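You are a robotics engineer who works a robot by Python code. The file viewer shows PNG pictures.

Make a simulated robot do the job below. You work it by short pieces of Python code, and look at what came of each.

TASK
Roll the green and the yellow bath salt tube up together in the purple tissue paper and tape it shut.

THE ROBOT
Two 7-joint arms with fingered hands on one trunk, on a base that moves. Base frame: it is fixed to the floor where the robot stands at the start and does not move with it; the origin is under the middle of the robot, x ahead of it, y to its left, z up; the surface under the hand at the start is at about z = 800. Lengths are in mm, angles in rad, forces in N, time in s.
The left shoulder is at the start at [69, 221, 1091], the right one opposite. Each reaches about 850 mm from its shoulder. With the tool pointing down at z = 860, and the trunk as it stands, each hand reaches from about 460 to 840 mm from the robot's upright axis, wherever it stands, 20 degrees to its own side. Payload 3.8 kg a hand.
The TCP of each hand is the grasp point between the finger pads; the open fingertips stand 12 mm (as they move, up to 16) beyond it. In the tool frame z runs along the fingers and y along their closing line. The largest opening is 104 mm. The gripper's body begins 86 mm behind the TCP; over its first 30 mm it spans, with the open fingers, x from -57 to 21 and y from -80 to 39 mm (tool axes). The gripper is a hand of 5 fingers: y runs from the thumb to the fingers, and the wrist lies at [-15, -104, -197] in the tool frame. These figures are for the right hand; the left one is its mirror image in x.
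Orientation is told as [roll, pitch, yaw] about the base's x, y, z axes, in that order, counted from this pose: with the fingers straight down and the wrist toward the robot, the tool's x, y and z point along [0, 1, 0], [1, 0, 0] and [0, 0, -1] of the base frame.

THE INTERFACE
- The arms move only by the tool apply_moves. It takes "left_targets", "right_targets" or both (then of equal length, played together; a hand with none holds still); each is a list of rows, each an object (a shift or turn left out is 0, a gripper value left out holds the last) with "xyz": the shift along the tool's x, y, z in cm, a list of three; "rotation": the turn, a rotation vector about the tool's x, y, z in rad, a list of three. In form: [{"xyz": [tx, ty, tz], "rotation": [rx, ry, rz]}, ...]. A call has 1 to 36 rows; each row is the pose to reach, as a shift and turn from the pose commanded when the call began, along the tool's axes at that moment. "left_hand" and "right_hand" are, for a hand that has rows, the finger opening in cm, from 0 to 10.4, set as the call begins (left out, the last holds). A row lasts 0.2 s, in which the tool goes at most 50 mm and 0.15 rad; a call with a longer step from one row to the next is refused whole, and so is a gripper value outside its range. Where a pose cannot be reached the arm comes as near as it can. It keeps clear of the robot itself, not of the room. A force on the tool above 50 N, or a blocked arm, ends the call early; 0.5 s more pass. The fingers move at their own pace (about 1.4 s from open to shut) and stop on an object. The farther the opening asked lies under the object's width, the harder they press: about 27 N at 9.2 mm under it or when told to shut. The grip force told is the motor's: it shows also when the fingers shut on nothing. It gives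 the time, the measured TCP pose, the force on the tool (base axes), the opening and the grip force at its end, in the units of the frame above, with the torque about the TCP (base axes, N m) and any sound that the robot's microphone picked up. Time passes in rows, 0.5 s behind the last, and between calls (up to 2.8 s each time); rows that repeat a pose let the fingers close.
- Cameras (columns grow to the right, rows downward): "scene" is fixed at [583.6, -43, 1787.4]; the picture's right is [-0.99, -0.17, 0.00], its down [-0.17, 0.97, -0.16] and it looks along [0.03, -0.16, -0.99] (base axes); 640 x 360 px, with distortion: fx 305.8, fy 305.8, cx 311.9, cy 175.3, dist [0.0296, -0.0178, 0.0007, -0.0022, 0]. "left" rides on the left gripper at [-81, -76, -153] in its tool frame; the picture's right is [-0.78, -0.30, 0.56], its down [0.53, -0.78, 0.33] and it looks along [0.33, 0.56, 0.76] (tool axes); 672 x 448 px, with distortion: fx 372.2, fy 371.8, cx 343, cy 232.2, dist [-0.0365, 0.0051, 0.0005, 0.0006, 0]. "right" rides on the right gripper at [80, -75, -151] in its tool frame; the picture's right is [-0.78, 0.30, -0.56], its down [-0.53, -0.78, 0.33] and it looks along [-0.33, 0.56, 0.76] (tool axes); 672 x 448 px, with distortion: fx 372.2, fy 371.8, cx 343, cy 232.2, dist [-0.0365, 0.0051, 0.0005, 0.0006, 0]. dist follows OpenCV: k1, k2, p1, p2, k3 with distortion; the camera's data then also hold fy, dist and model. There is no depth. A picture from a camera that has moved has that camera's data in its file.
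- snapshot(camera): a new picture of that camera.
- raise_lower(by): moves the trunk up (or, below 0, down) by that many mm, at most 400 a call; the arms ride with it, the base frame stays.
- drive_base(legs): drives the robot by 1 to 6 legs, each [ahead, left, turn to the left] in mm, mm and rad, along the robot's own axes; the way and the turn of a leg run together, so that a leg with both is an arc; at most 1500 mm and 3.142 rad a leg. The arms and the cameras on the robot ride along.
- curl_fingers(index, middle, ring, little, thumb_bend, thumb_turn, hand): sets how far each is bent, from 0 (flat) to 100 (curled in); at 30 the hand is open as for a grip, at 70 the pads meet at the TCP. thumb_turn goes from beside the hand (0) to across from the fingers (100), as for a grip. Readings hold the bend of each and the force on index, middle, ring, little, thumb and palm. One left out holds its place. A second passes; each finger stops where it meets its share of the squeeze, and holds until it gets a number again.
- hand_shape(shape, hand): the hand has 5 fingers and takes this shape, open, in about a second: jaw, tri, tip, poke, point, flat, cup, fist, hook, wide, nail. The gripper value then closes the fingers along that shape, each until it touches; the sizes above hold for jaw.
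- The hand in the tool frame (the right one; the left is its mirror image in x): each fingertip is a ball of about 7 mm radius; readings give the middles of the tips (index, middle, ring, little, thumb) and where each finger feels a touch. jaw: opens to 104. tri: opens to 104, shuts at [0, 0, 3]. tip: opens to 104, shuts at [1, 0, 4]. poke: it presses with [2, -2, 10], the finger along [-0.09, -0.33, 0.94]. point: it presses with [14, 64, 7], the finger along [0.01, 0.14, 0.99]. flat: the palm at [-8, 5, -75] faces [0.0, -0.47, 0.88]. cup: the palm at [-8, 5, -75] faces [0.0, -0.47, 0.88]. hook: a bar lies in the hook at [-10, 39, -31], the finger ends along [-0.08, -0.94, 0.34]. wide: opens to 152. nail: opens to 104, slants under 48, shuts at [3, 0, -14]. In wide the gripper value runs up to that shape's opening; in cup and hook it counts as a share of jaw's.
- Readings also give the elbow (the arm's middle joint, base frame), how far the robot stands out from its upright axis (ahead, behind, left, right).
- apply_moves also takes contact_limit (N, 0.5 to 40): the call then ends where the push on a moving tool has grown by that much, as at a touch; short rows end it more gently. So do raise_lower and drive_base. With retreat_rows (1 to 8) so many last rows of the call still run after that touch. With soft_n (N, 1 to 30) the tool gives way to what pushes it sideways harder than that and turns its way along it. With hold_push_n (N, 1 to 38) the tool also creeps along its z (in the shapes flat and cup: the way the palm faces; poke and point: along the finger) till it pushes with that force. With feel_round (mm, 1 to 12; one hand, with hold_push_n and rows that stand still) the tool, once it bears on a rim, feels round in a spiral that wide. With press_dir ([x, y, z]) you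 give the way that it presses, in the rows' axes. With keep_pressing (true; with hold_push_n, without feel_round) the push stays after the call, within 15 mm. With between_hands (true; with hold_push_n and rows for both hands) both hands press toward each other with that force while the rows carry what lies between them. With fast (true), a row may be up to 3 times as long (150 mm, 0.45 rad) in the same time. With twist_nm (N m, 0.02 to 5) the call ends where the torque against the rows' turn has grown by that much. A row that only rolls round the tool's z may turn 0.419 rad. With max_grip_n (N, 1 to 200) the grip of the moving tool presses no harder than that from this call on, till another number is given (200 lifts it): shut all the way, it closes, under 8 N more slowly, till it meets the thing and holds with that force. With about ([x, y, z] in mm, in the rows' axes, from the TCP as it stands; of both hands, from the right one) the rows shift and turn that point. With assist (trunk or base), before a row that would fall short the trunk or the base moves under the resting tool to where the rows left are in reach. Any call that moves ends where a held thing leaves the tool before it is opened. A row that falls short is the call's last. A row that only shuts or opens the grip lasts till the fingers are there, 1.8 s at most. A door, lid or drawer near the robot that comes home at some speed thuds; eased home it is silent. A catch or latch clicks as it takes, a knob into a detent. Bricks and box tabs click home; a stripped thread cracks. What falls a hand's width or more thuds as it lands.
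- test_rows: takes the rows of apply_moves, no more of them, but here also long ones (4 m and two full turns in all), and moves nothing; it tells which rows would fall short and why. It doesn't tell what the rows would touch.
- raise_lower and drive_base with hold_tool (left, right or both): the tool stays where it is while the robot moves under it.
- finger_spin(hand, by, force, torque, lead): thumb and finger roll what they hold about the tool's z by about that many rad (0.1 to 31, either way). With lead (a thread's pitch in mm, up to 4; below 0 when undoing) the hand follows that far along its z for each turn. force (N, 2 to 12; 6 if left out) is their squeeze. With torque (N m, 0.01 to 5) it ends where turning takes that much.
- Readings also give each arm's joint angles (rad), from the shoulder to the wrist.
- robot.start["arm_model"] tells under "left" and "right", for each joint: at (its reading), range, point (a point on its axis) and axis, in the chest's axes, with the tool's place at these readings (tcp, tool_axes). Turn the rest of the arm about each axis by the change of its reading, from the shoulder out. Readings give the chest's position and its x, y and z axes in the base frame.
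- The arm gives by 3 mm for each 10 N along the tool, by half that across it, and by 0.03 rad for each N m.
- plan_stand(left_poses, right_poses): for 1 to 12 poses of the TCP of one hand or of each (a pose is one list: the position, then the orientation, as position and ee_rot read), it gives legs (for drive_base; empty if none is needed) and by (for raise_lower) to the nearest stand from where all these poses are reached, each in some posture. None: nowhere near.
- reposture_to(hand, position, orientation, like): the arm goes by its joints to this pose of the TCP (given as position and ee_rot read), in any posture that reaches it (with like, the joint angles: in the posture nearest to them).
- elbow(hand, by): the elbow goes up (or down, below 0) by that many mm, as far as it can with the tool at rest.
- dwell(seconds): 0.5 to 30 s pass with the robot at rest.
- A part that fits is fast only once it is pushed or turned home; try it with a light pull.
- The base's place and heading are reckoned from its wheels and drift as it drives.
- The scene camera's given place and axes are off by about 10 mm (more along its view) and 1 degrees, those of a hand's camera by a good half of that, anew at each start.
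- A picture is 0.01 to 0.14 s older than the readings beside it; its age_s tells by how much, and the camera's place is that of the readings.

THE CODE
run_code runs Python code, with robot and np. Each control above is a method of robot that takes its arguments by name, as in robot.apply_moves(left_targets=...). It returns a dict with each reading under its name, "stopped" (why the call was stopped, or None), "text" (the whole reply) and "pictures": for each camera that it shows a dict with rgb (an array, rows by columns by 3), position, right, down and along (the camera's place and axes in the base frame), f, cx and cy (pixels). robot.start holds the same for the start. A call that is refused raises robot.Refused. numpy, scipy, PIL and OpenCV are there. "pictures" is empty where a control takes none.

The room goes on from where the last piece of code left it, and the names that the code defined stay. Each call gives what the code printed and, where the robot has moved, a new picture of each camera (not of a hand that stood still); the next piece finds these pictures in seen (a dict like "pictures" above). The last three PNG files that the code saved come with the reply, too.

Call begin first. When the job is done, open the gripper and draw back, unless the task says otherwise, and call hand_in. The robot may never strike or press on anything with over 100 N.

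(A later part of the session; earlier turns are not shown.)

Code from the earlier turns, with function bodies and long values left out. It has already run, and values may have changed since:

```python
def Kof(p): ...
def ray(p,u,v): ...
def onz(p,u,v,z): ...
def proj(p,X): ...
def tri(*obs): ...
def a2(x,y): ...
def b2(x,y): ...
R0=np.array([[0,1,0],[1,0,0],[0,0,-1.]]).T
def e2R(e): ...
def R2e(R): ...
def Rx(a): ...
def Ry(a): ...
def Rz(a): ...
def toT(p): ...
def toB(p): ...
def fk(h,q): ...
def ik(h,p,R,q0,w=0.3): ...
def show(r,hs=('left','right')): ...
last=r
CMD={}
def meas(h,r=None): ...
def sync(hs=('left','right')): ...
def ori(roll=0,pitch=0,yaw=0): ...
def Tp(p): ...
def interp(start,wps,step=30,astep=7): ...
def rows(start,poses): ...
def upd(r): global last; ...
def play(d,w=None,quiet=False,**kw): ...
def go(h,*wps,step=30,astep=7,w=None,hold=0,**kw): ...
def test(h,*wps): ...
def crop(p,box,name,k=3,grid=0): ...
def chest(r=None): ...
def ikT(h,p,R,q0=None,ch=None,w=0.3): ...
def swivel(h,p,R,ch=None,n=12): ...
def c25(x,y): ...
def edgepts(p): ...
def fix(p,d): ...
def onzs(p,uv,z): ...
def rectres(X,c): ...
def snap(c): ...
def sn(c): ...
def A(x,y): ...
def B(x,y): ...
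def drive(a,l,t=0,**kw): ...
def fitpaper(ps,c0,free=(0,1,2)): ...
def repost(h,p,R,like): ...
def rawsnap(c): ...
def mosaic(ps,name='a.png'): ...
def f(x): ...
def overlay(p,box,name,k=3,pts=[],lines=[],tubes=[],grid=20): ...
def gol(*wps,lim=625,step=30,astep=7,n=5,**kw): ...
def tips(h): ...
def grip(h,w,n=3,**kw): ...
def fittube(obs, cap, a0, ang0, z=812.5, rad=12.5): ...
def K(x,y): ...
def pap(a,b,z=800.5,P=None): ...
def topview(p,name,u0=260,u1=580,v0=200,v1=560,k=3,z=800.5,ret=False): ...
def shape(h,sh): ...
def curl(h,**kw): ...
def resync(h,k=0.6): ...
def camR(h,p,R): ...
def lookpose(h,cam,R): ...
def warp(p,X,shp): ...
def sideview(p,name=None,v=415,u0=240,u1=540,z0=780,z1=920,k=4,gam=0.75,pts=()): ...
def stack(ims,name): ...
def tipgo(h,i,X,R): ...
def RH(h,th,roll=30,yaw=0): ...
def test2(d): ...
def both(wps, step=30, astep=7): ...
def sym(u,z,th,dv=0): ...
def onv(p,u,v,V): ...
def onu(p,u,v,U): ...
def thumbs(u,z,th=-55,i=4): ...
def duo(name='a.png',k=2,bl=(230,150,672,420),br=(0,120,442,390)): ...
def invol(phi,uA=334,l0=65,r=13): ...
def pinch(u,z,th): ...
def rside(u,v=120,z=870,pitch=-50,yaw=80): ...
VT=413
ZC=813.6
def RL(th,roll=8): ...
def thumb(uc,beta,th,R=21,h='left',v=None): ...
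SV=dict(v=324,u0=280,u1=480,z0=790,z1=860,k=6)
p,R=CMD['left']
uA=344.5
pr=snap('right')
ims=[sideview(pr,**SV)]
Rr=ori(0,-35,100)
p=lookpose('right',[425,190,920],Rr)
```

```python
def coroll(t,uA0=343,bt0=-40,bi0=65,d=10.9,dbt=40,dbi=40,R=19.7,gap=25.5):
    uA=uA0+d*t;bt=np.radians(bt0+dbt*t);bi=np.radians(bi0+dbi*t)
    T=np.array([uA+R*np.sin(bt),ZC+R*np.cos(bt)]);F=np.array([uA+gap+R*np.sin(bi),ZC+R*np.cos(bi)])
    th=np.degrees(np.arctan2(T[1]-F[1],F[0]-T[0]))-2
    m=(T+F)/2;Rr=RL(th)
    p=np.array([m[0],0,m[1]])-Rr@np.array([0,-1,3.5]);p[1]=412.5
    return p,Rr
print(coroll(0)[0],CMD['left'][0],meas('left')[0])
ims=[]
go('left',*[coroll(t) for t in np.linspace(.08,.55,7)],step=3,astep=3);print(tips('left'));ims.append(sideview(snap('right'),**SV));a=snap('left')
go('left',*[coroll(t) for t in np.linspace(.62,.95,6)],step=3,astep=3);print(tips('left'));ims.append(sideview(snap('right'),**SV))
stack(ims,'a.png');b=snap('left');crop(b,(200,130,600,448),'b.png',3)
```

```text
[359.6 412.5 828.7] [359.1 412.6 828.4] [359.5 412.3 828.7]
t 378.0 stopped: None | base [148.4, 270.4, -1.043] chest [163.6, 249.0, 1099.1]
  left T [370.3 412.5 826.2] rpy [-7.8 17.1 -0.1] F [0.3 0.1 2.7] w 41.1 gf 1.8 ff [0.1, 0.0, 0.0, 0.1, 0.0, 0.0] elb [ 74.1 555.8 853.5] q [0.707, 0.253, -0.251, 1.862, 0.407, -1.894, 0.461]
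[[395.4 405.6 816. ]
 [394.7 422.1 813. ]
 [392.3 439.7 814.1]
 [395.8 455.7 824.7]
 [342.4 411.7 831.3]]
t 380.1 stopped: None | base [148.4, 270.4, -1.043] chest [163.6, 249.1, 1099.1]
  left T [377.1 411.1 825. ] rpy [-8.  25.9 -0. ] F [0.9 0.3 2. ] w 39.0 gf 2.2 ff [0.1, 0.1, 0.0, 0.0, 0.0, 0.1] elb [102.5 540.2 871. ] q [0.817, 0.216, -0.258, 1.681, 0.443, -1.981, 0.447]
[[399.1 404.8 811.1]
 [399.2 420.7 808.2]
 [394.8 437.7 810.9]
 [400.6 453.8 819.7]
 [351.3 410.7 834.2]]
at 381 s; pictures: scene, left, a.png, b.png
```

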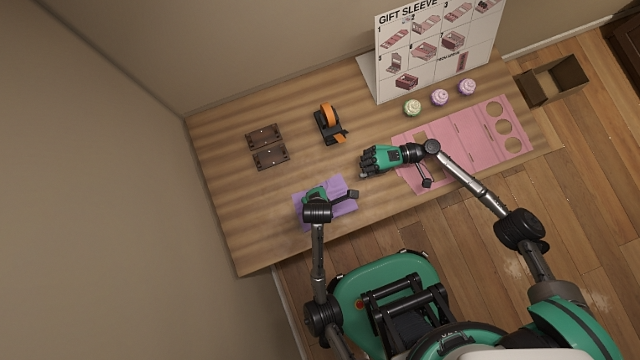

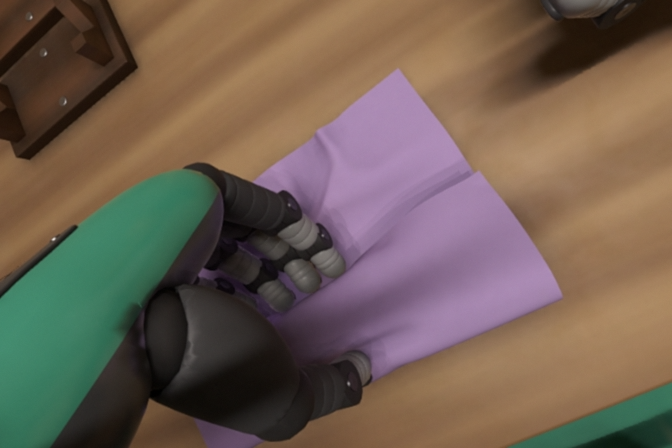

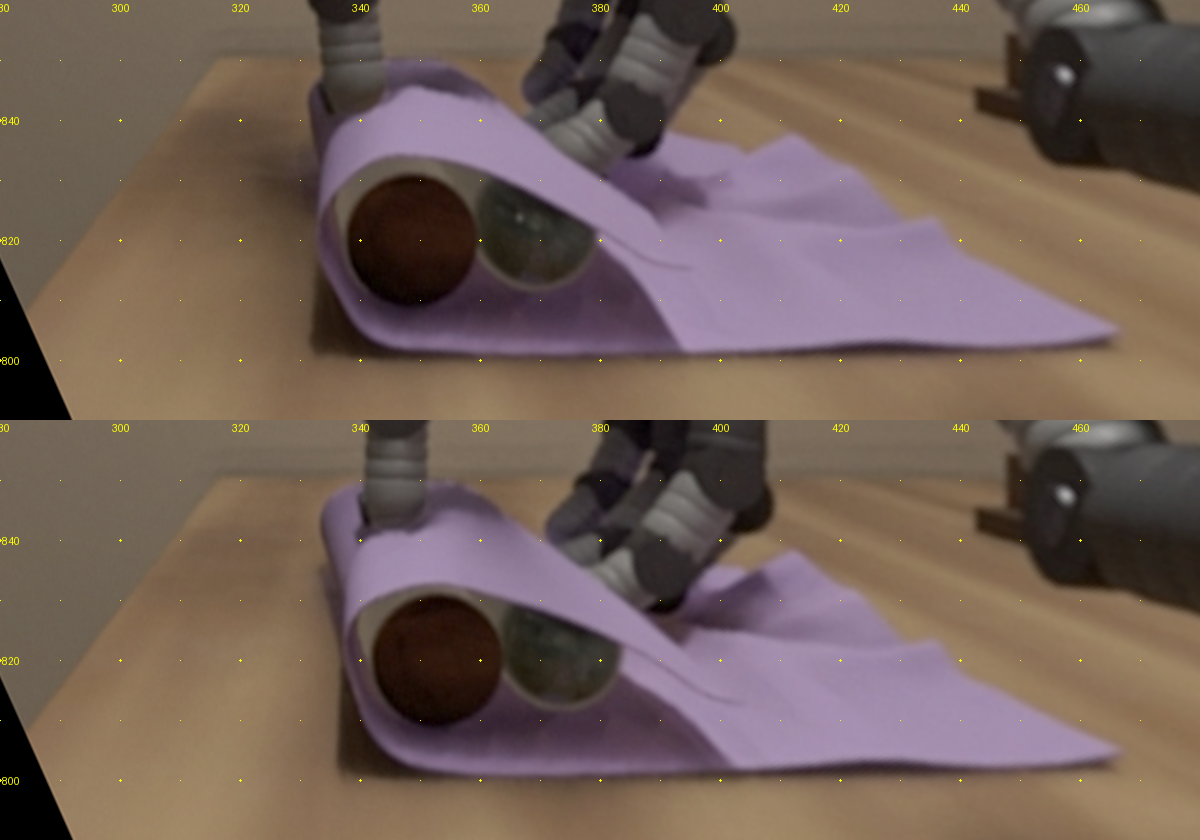

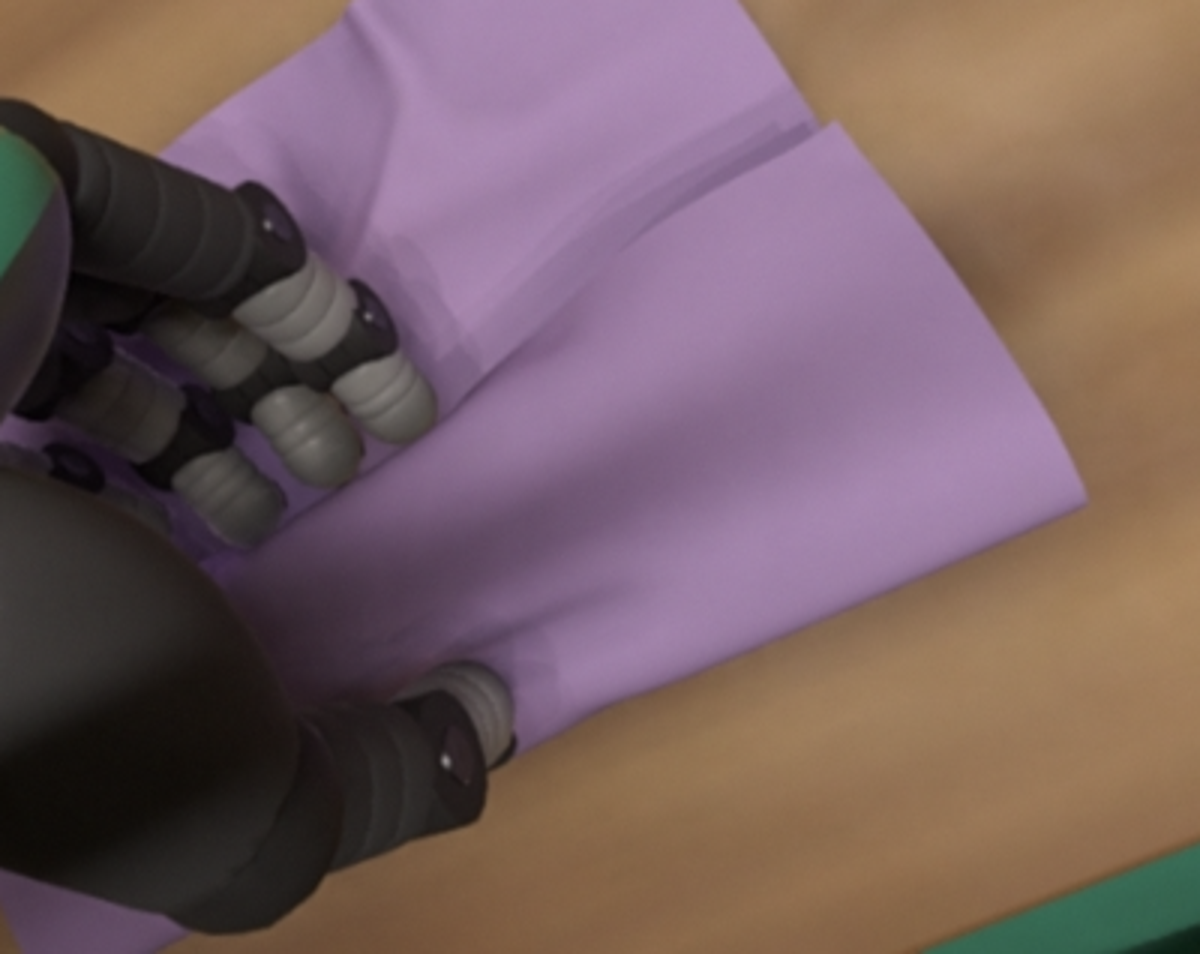

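```python
def thumbroll(d,w,th=25,uA0=352.5,b0=-3,R=20,pre=0.7):
    b=np.radians(b0)+d/R;T=np.array([uA0+d+R*np.sin(b),411.5,ZC+(R-pre)*np.cos(b)]);Rr=RL(th)
    return T-Rr@np.array([0.3,-(w+16.5)/2,3]),Rr
print(thumbroll(0,39)[0],CMD['left'][0])
ims=[]
for ds,w in (((1,2,3),37),((4.5,6),33.5),((7.5,9),30),((10.5,12),30)):
    play({'left':[thumbroll(d,w) for d in ds]},None if w==37 else {'left':w},quiet=True)
    print(ds[-1],last['left_gripper_width'],last['left_gripper_force'],toT(last['left_contact_force']),tips('left')[[0,1,2,4]][:,[0,2]].round(1).tolist())
    if ds[-1]>=6: ims.append(sideview(snap('right'),**SV))
stack(ims,'a.png');b=snap('left');crop(b,(200,130,600,448),'b.png',3)
```

```text
[377.9 411.6 823.9] [377.8 412.5 823.9]
3 36.6 0.5 [-0.2  0.4  2.6] [[404.4, 812.0], [402.9, 810.3], [400.0, 813.2], [357.2, 833.4]]
6 34.8 2.1 [-0.5  1.3  3.6] [[406.0, 812.6], [405.7, 811.3], [402.7, 813.6], [363.6, 832.6]]
9 34.5 2.4 [0.  1.2 2.1] [[413.0, 812.4], [412.7, 811.1], [409.6, 813.4], [371.1, 833.4]]
12 34.5 1.6 [0.8 1.1 4.9] [[417.5, 812.2], [417.2, 810.8], [414.1, 813.2], [375.7, 833.2]]
at 385 s; pictures: scene, left, a.png, b.png
```

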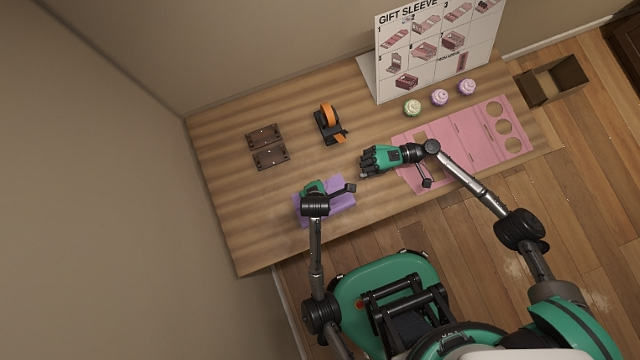

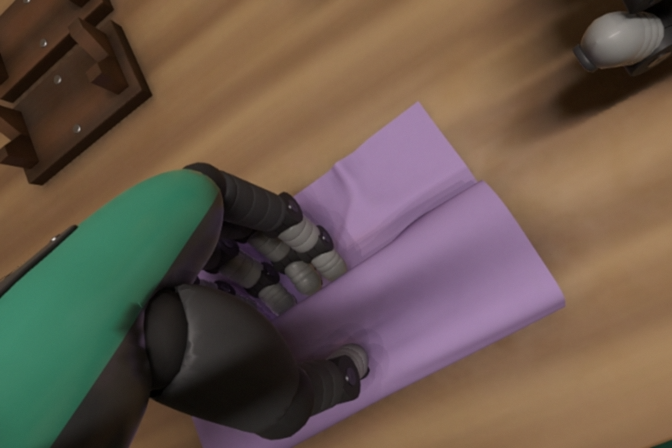

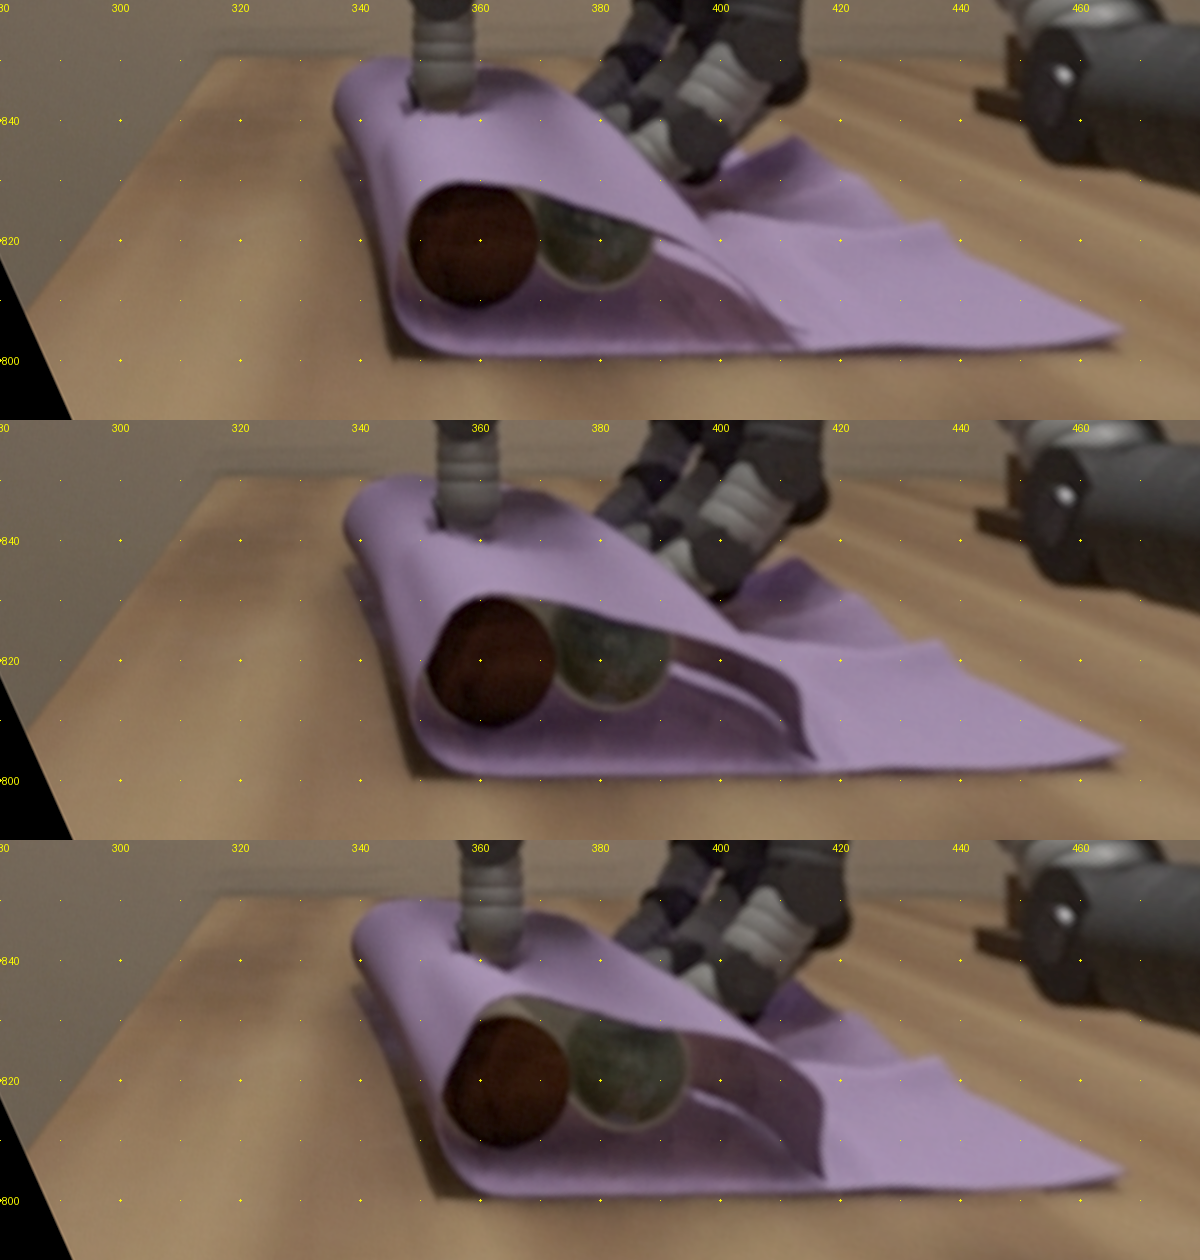

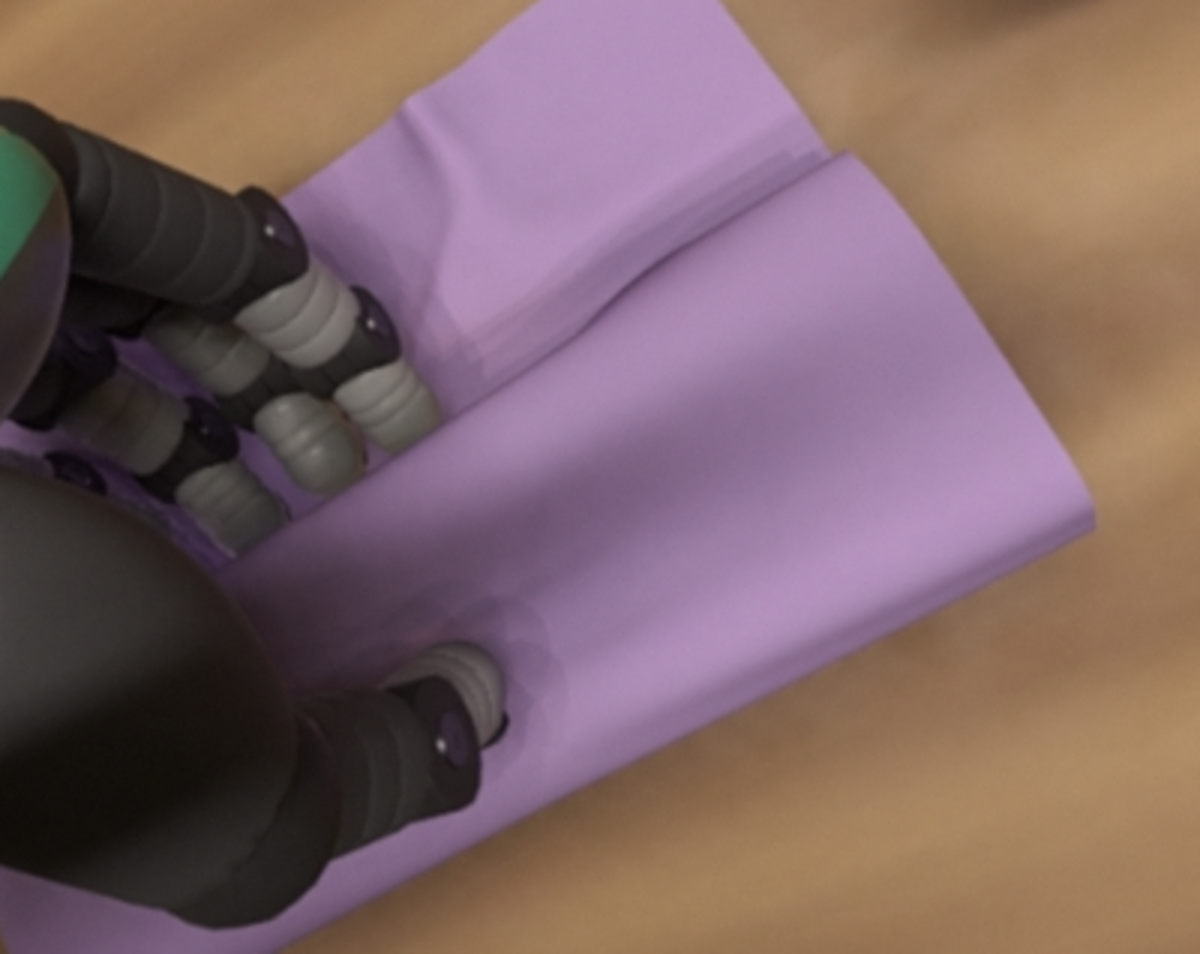

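```python
def thumb2(t,m0=377.75,x0=-2,x1=17,th0=25,th1=0,w=32):
    x=x0+(x1-x0)*t;th=th0+(th1-th0)*t
    d=(x-x0)*1.05+8*np.radians(th0-th)
    z=ZC+np.sqrt(22.3**2-(abs(x)-12.75)**2)-1.8;Rr=RL(th)
    return np.array([m0+d+x,411.5,z])-Rr@np.array([0.3,-(w+16.5)/2,3]),Rr
print(thumb2(0)[0],CMD['left'][0])
ims=[]
for ts in (np.linspace(.05,.35,7),np.linspace(.4,.7,7),np.linspace(.75,1,6)):
    play({'left':[thumb2(t) for t in ts]},quiet=True)
    print(ts[-1],last['left_gripper_width'],last['left_gripper_force'],toT(last['left_contact_force']),tips('left')[[0,1,2,4]][:,[0,2]].round(1).tolist())
    ims.append(sideview(snap('right'),**SV))
stack(ims,'a.png');b=snap('left');crop(b,(200,130,600,448),'b.png',3)
```

```text
[399.  411.6 823.8] [397.3 411.6 823. ]
TXT ['stopped in row 7 (left hand): the held thing left the tool; the commanded pose is now the measured one']
0.35 32.4 1.8 [-0.2  0.4 -0.8] [[431.4, 817.1], [432.1, 814.7], [428.5, 817.1], [390.3, 831.2]]
0.7 32.1 0.1 [0.4 0.9 0.3] [[449.8, 830.2], [449.6, 827.3], [450.4, 828.9], [404.8, 835.9]]
1.0 32.1 0.0 [ 0.3 -0.8  0.1] [[464.1, 835.4], [464.3, 832.5], [464.9, 834.1], [418.7, 835.3]]
at 390 s; pictures: scene, left, a.png, b.png
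```

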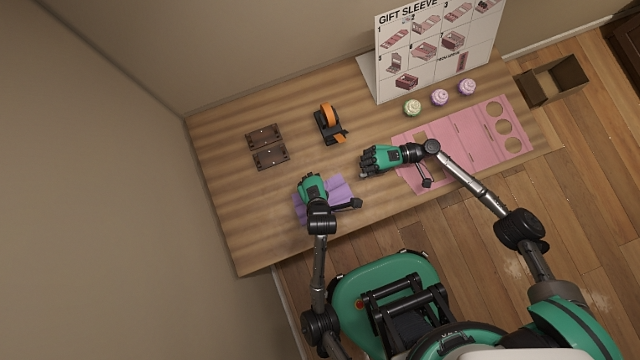

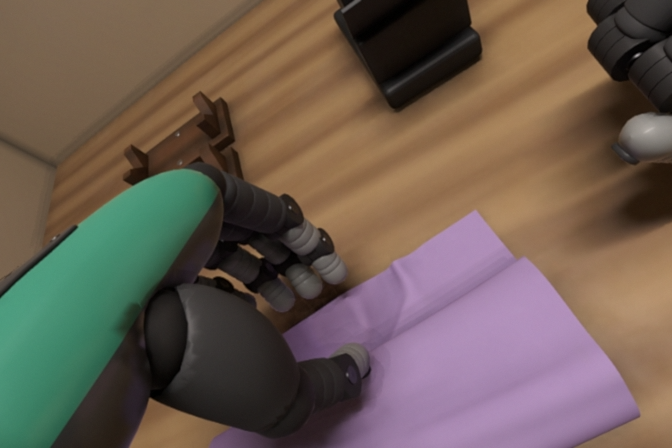

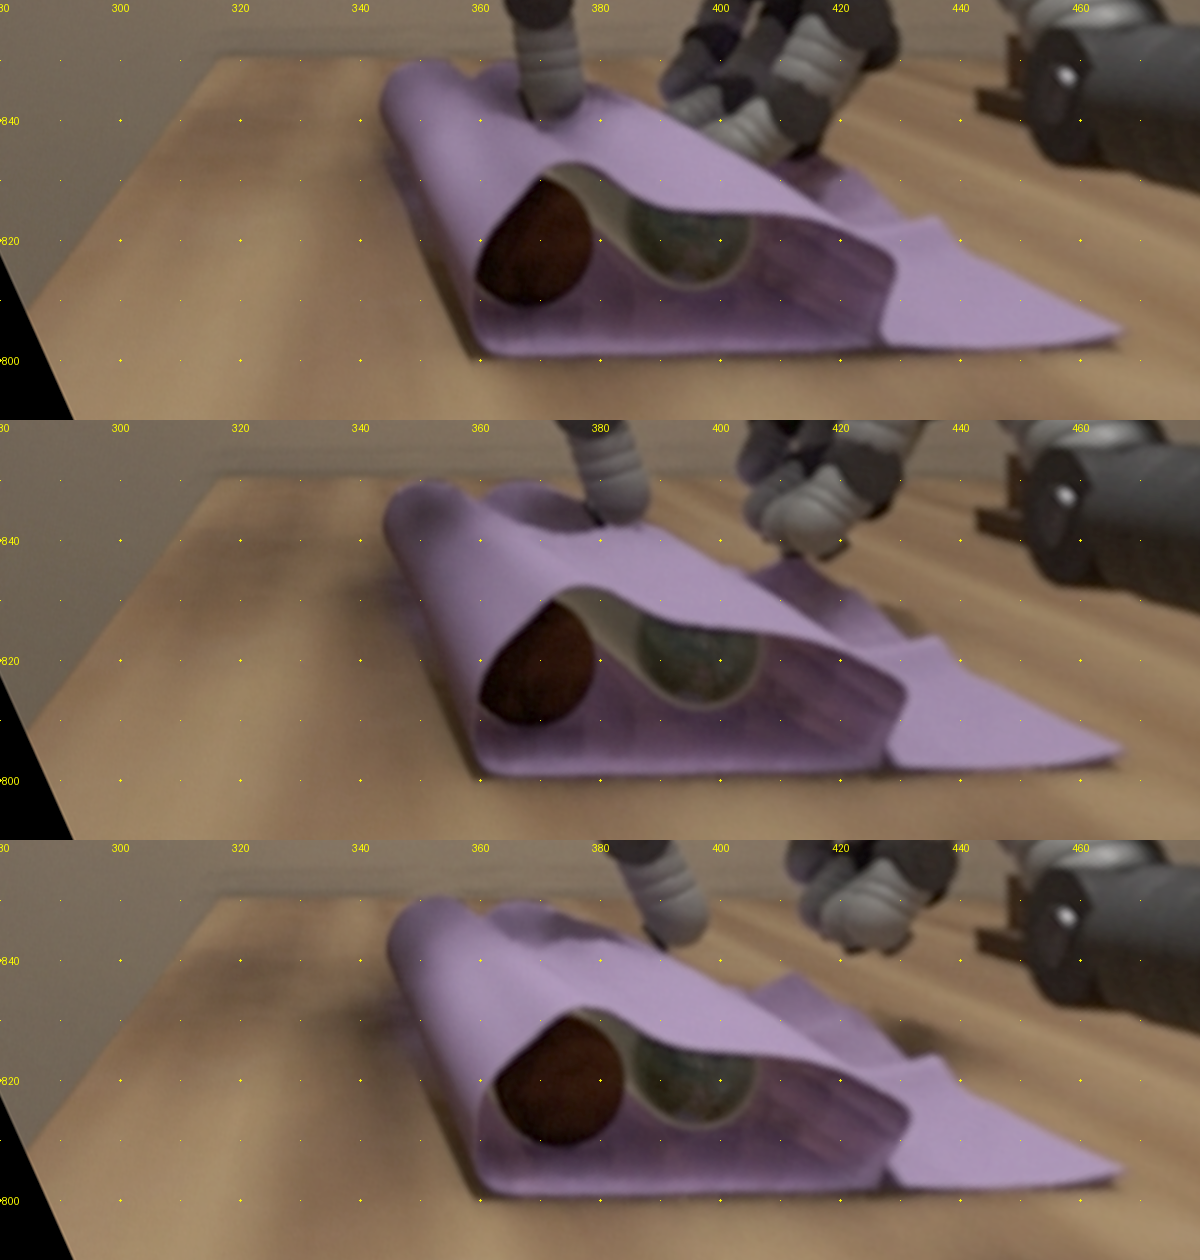

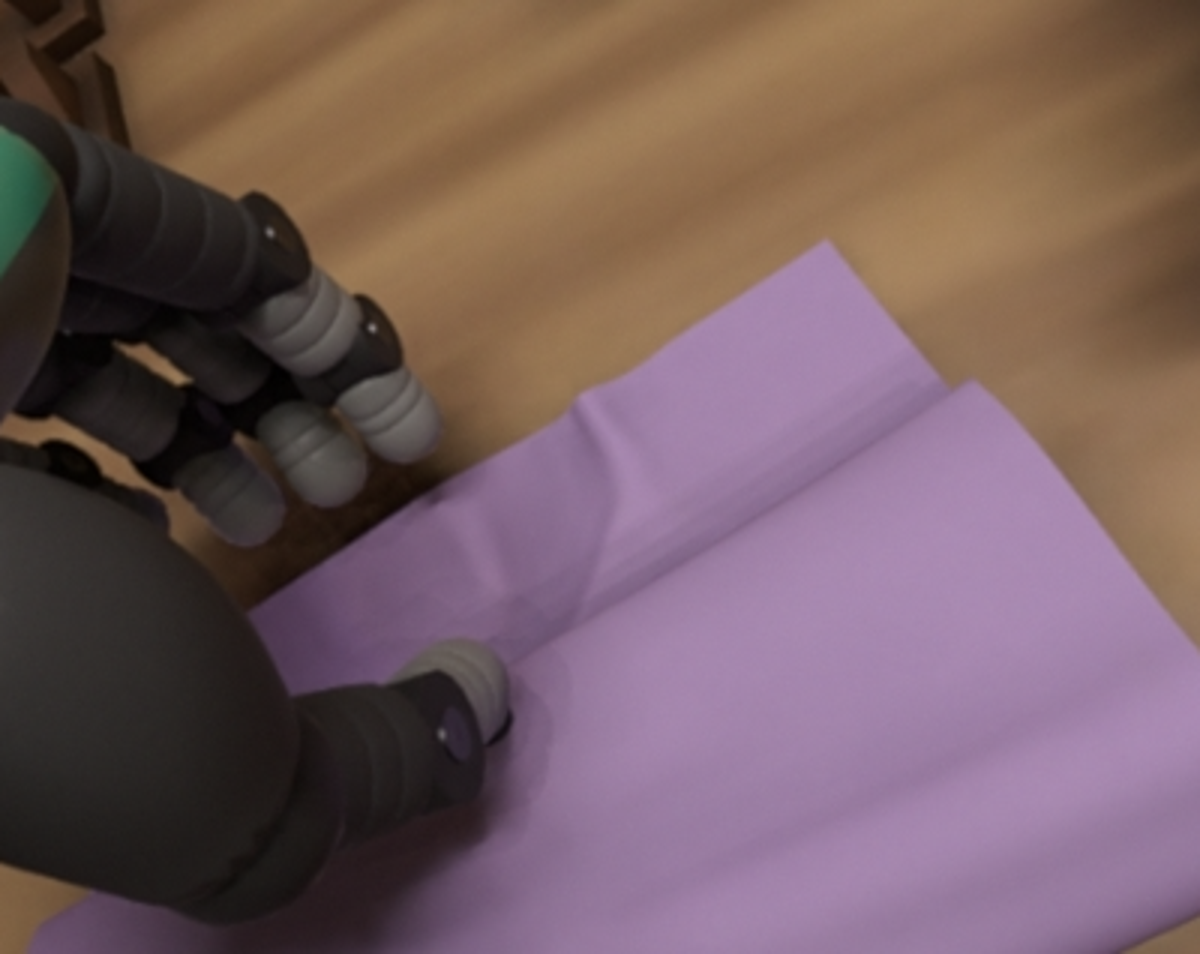

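```python
p,R=CMD['left'];go('left',(p+[0,0,25],None),step=8);resync('left')
p,Rr=rside(400,175,862,-55,82);print(p,np.array(last['right_fingertips'])@Rr.T+p,ikT('right',p,Rr)[1:])
```

```text
t 391.6 stopped: None | base [148.4, 270.4, -1.043] chest [163.7, 249.0, 1099.3]
  left T [442.7 410.9 862.5] rpy [-8.3  0.  -0.3] F [-0.  -0.6 -0.2] w 32.1 gf 0.1 ff [0.0, 0.0, 0.0, 0.1, 0.0, 0.0] elb [ 86.5 560.6 869.1] q [0.768, 0.278, -0.279, 1.824, 0.344, -1.616, 0.431]
[502.4 329.  836.8] [[489.5 279.6 865.7]
 [505.9 277.3 864.6]
 [519.3 268.7 865.6]
 [530.1 263.8 867.6]
 [482.1 326.4 862.1]] (np.float64(1.5987655348095358), array([[ -92.1,  116.1, 1091.3],
       [ -92.9,   47.1, 1091.3],
       [ -13.5,   48.6, 1054.2],
       [ 179.1,   75.5,  984.7],
       [ 275.2,   70.4,  933.6],
       [ 484.2,  107.6,  865.3],
       [ 492.2,  162. ,  867.1]]))
at 392 s; pictures: scene, left
```

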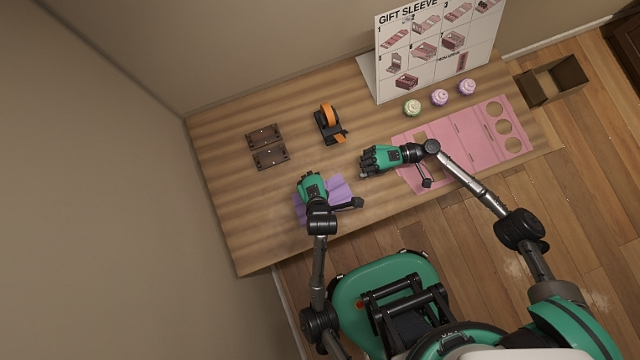

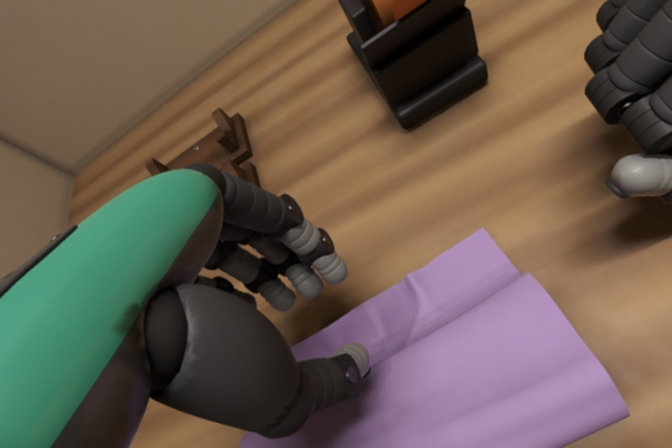

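```python
def avg(c,n=3):
    ps=[snap(c) for i in range(n)];q=dict(ps[0]);q['rgb']=np.mean([p['rgb'] for p in ps],0).astype('u1');return q
pr=avg('right')
im=sideview(pr,v=324,u0=350,u1=450,z0=795,z1=845,k=12,gam=0.6,pts=[np.array([u,v,801.]) for u in (400,410,420,430) for v in (325,345,365,385,405)])
a=np.array(im).astype(float);a=np.clip((a-80)*2.2,0,255).astype('u1');stack([im,a],'a.png')
```

```text
at 392 s; pictures: a.png
```

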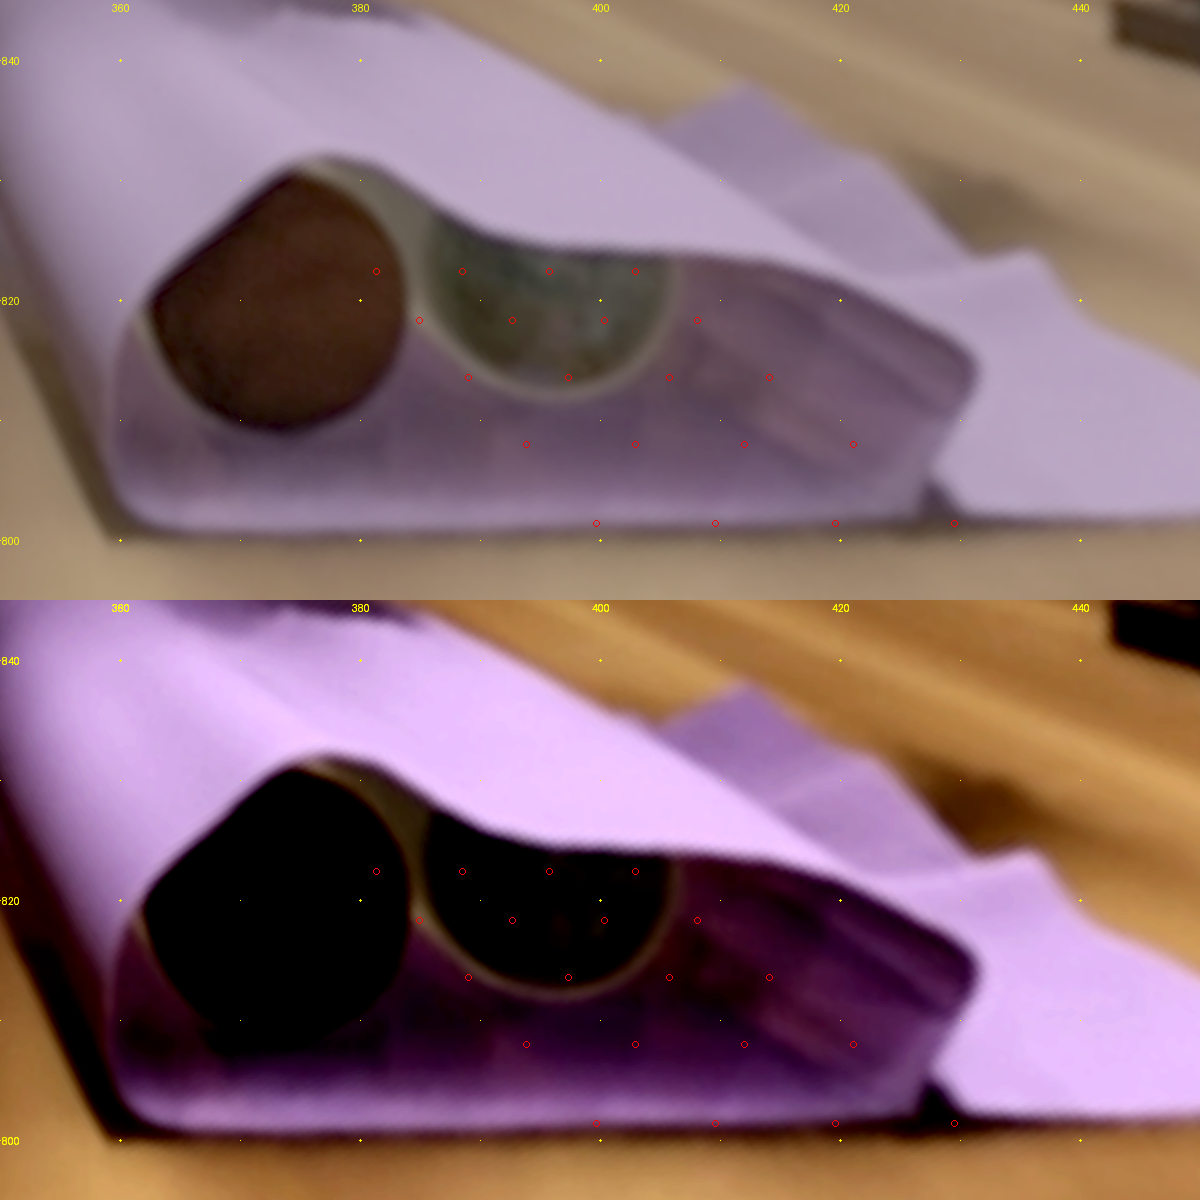

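```python
p,R=CMD['left']
go('left',([387,412,862],RL(0)),w=92,hold=4);resync('left');print(last['left_fingertips'])
def fing(u,z,th=0,v=423): return tipgo('left',1,[u,v,z],RL(th))
go('left',fing(443,835),fing(441,811.5),step=5,contact_limit=2.5);resync('left');print(tips('left'))
ims=[]
for u in (425,412,402):
    go('left',fing(u,811.5),step=2,quiet=True);ims.append(sideview(snap('right'),**SV))
print(tips('left'));stack(ims,'a.png')
```

```text
t 392.8 stopped: None | base [148.4, 270.4, -1.043] chest [163.6, 249.1, 1099.3]
  left T [386.1 412.1 864. ] rpy [-8.2 -0.1  0.1] F [-0.2 -0.2 -0.1] w 90.9 gf 0.1 ff [0.2, 0.0, 0.0, 0.1, 0.0, 0.0] elb [ 53.5 570.8 849. ] q [0.628, 0.314, -0.258, 2.058, 0.335, -1.7, 0.487]
[[-6.7, 52.3, 4.1], [10.6, 53.3, 4.0], [28.1, 54.5, 0.9], [43.4, 52.5, -16.6], [0.2, -54.6, 3.4]]
t 395.2 stopped: None | base [148.4, 270.4, -1.043] chest [163.7, 249.0, 1099.3]
  left T [387.3 413.5 815.4] rpy [-8.2  0.1  0.1] F [-0.4 -0.5  0.4] w 90.9 gf 0.1 ff [0.1, 0.0, 0.1, 0.0, 0.0, 0.0] elb [ 30.9 574.1 837.5] q [0.529, 0.328, -0.269, 2.023, 0.305, -1.567, 0.476]
[[439.6 406.4 812.2]
 [440.6 423.5 809.9]
 [441.7 441.3 810.5]
 [439.7 458.9 825.6]
 [332.7 413.1 812.1]]
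[[401.2 406.6 814.8]
 [402.1 423.7 812.6]
 [403.3 441.5 813.3]
 [401.2 459.  828.6]
 [294.3 413.2 814.2]]
at 400 s; pictures: scene, left, a.png
```

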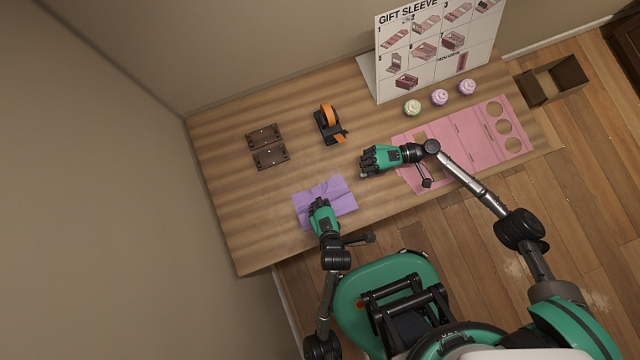

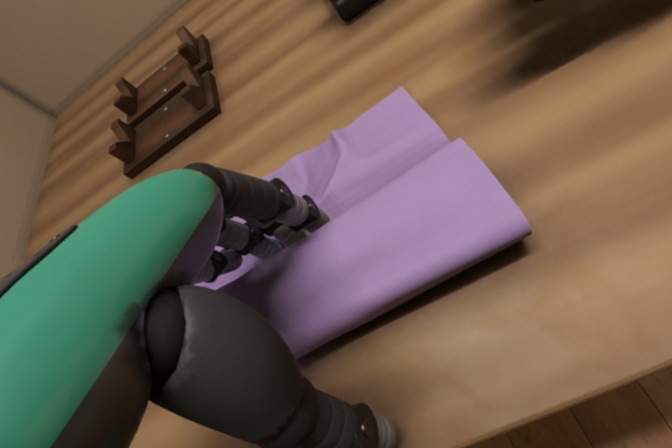

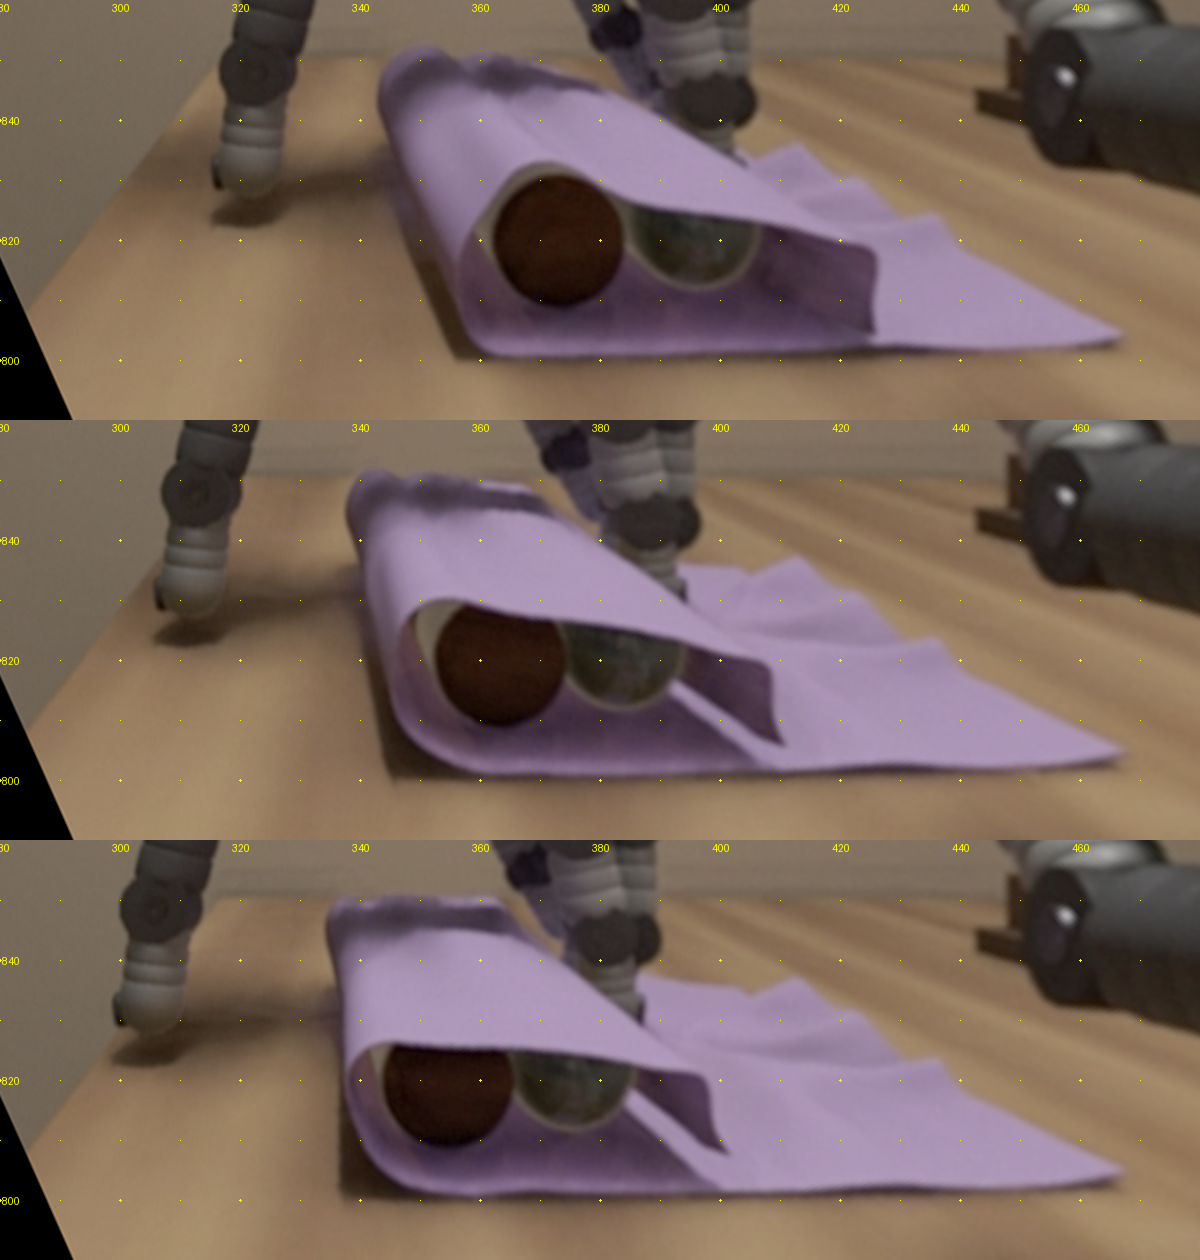

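```python
def coroll(t,uA0,bt0,bi0,d,dbt,dbi,Rt=21.5,Ri=19.7,gap=25.5,v=412.5,dz=0):
    uA=uA0+d*t;bt=np.radians(bt0+dbt*t);bi=np.radians(bi0+dbi*t)
    T=np.array([uA+Rt*np.sin(bt),ZC+Rt*np.cos(bt)]);F=np.array([uA+gap+Ri*np.sin(bi),ZC+Ri*np.cos(bi)])
    th=np.degrees(np.arctan2(T[1]-F[1],F[0]-T[0]))-2
    m=(T+F)/2;Rr=RL(th)
    p=np.array([m[0],0,m[1]+dz])-Rr@np.array([0,-0.7,3.5]);p[1]=v
    return p,Rr
go('left',fing(405,812),fing(407,845),step=5);resync('left')
S1=dict(uA0=356,bt0=-70,bi0=55,d=13.9,dbt=47,dbi=50)
p,R=coroll(0,**S1)
go('left',(p+[0,0,25],R),w=52,hold=3,max_grip_n=2.5);resync('left')
ims=[sideview(snap('right'),**SV)]
go('left',(p,R),step=4)
grip('left',40,n=5,max_grip_n=2.5);print(tips('left'));ims.append(sideview(snap('right'),**SV))
stack(ims,'a.png')
```

```text
t 402.4 stopped: None | base [148.4, 270.4, -1.043] chest [163.7, 249.0, 1099.3]
  left T [353.7 412.8 850.1] rpy [-7.7 -0.2  0.2] F [-0.4  0.   1.3] w 90.9 gf 0.0 ff [0.0, 0.0, 0.0, 0.0, 0.0, 0.0] elb [ 25.9 575.7 839.7] q [0.515, 0.342, -0.251, 2.182, 0.316, -1.703, 0.508]
t 403.7 stopped: None | base [148.4, 270.4, -1.043] chest [163.7, 249.0, 1099.3]
  left T [367.6 412.5 851.1] rpy [-8.1 -5.5 -0.1] F [ 0.1 -0.5  0.2] w 52.8 gf 0.1 ff [0.1, 0.1, 0.0, 0.0, 0.0, 0.1] elb [ 16.7 580.6 829.6] q [0.482, 0.351, -0.251, 2.19, 0.281, -1.592, 0.497]
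t 405.4 stopped: None | base [148.4, 270.4, -1.043] chest [163.7, 249.0, 1099.3]
  left T [367.3 411.7 827.6] rpy [-8.1 -5.5 -0.1] F [-0.4  0.1 -0.3] w 52.7 gf 0.1 ff [0.0, 0.1, 0.1, 0.1, 0.0, 0.0] elb [  2.4 582.1 829.1] q [0.424, 0.358, -0.258, 2.171, 0.262, -1.517, 0.496]
t 407.0 stopped: None | base [148.4, 270.4, -1.043] chest [163.5, 249.2, 1099.3]
  left T [366.2 411.7 828. ] rpy [-8.  -5.7 -0.1] F [0.5 0.1 3.4] w 42.3 gf 2.5 ff [0.1, 0.0, 0.1, 0.1, 0.3, 0.0] elb [  3.6 582.6 828.5] q [0.426, 0.36, -0.257, 2.173, 0.262, -1.518, 0.494]
[[392.8 404.8 827. ]
 [394.8 421.6 825.6]
 [391.3 439.2 825.7]
 [389.2 456.4 836.7]
 [334.3 410.8 822. ]]
at 407 s; pictures: scene, left, a.png
```

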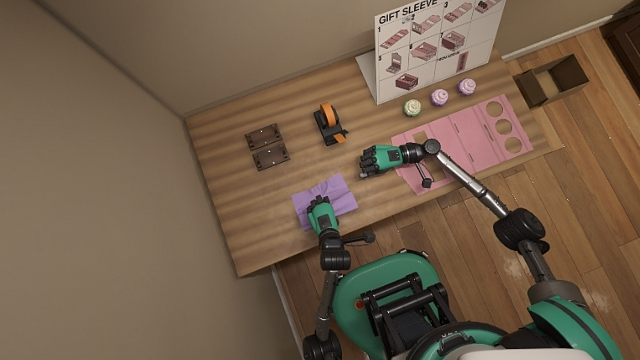

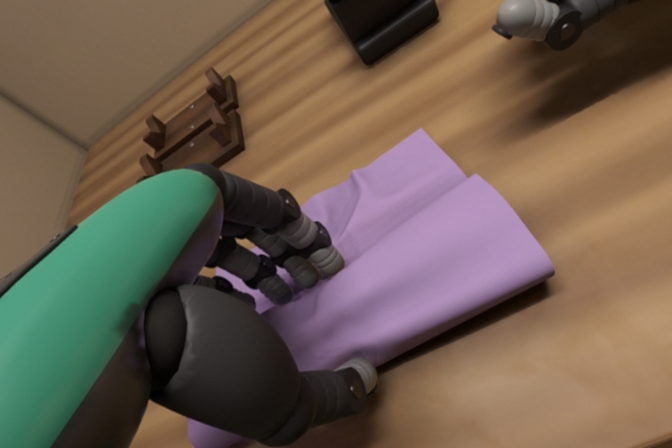

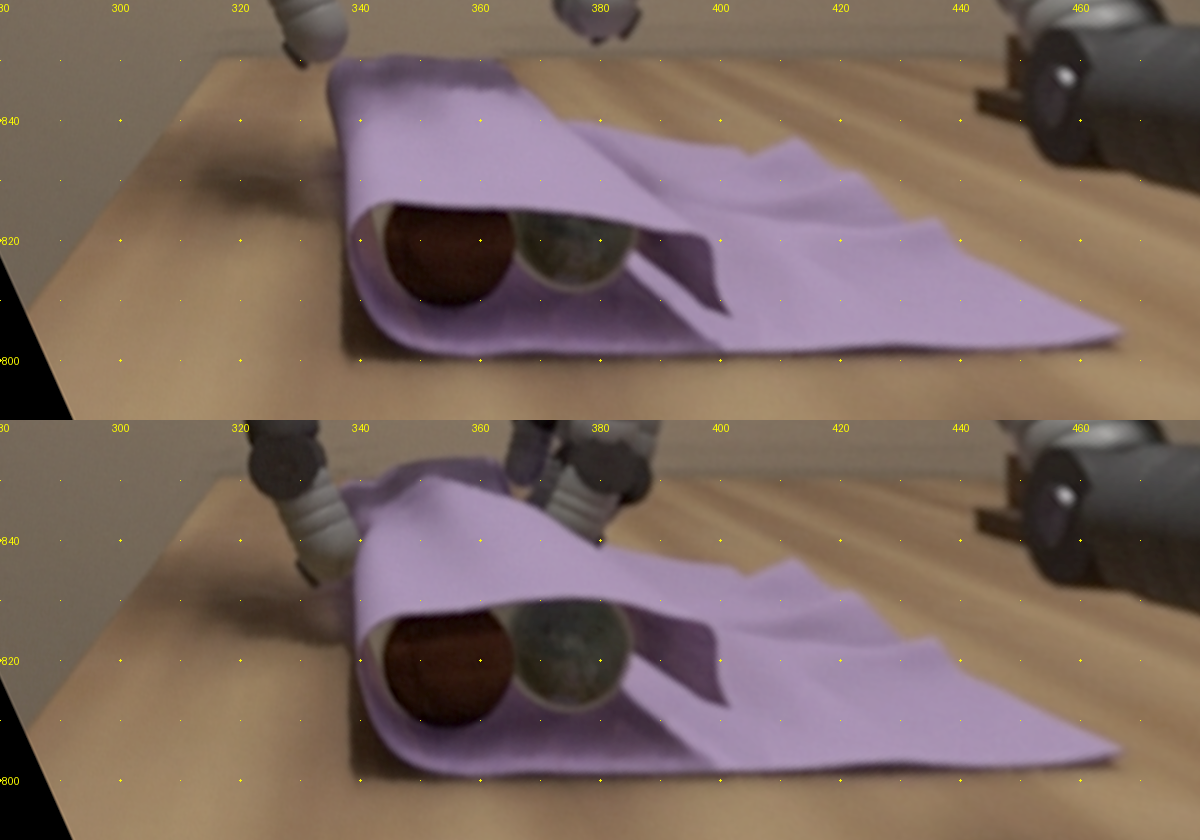

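```python
S1=dict(uA0=354.5,bt0=-67,bi0=47,d=15,dbt=52,dbi=58,Ri=18.7,dz=-0.5)
print(coroll(0,**S1)[0],CMD['left'][0])
ims=[]
for ts in (np.linspace(.05,.35,7),np.linspace(.4,.7,7),np.linspace(.75,1,6)):
    play({'left':[coroll(t,**S1) for t in ts]},quiet=True)
    print(ts[-1],last['left_gripper_width'],last['left_gripper_force'],toT(last['left_contact_force']),tips('left')[[0,1,2,4]][:,[0,2]].round(1).tolist(),last['left_joint angles'][5])
    ims.append(sideview(snap('right'),**SV))
    if last['stopped']: break
stack(ims,'a.png');b=snap('left');crop(b,(200,130,600,448),'b.png',3)
```

```text
[364.5 412.5 827.2] [367.1 412.5 826.4]
0.35 41.3 2.5 [-0.4  1.1  3.4] [[399.2, 824.2], [400.5, 821.3], [398.4, 822.5], [344.0, 828.3]] -1.7
0.7 40.4 2.5 [-0.6 -0.2  2.5] [[407.9, 817.4], [408.5, 814.3], [404.6, 815.2], [354.5, 831.8]] -1.848
1.0 38.1 0.8 [0.  0.6 1.2] [[413.5, 813.3], [414.1, 809.6], [408.5, 813.2], [365.6, 835.5]] -1.948
at 414 s; pictures: scene, left, a.png, b.png
```

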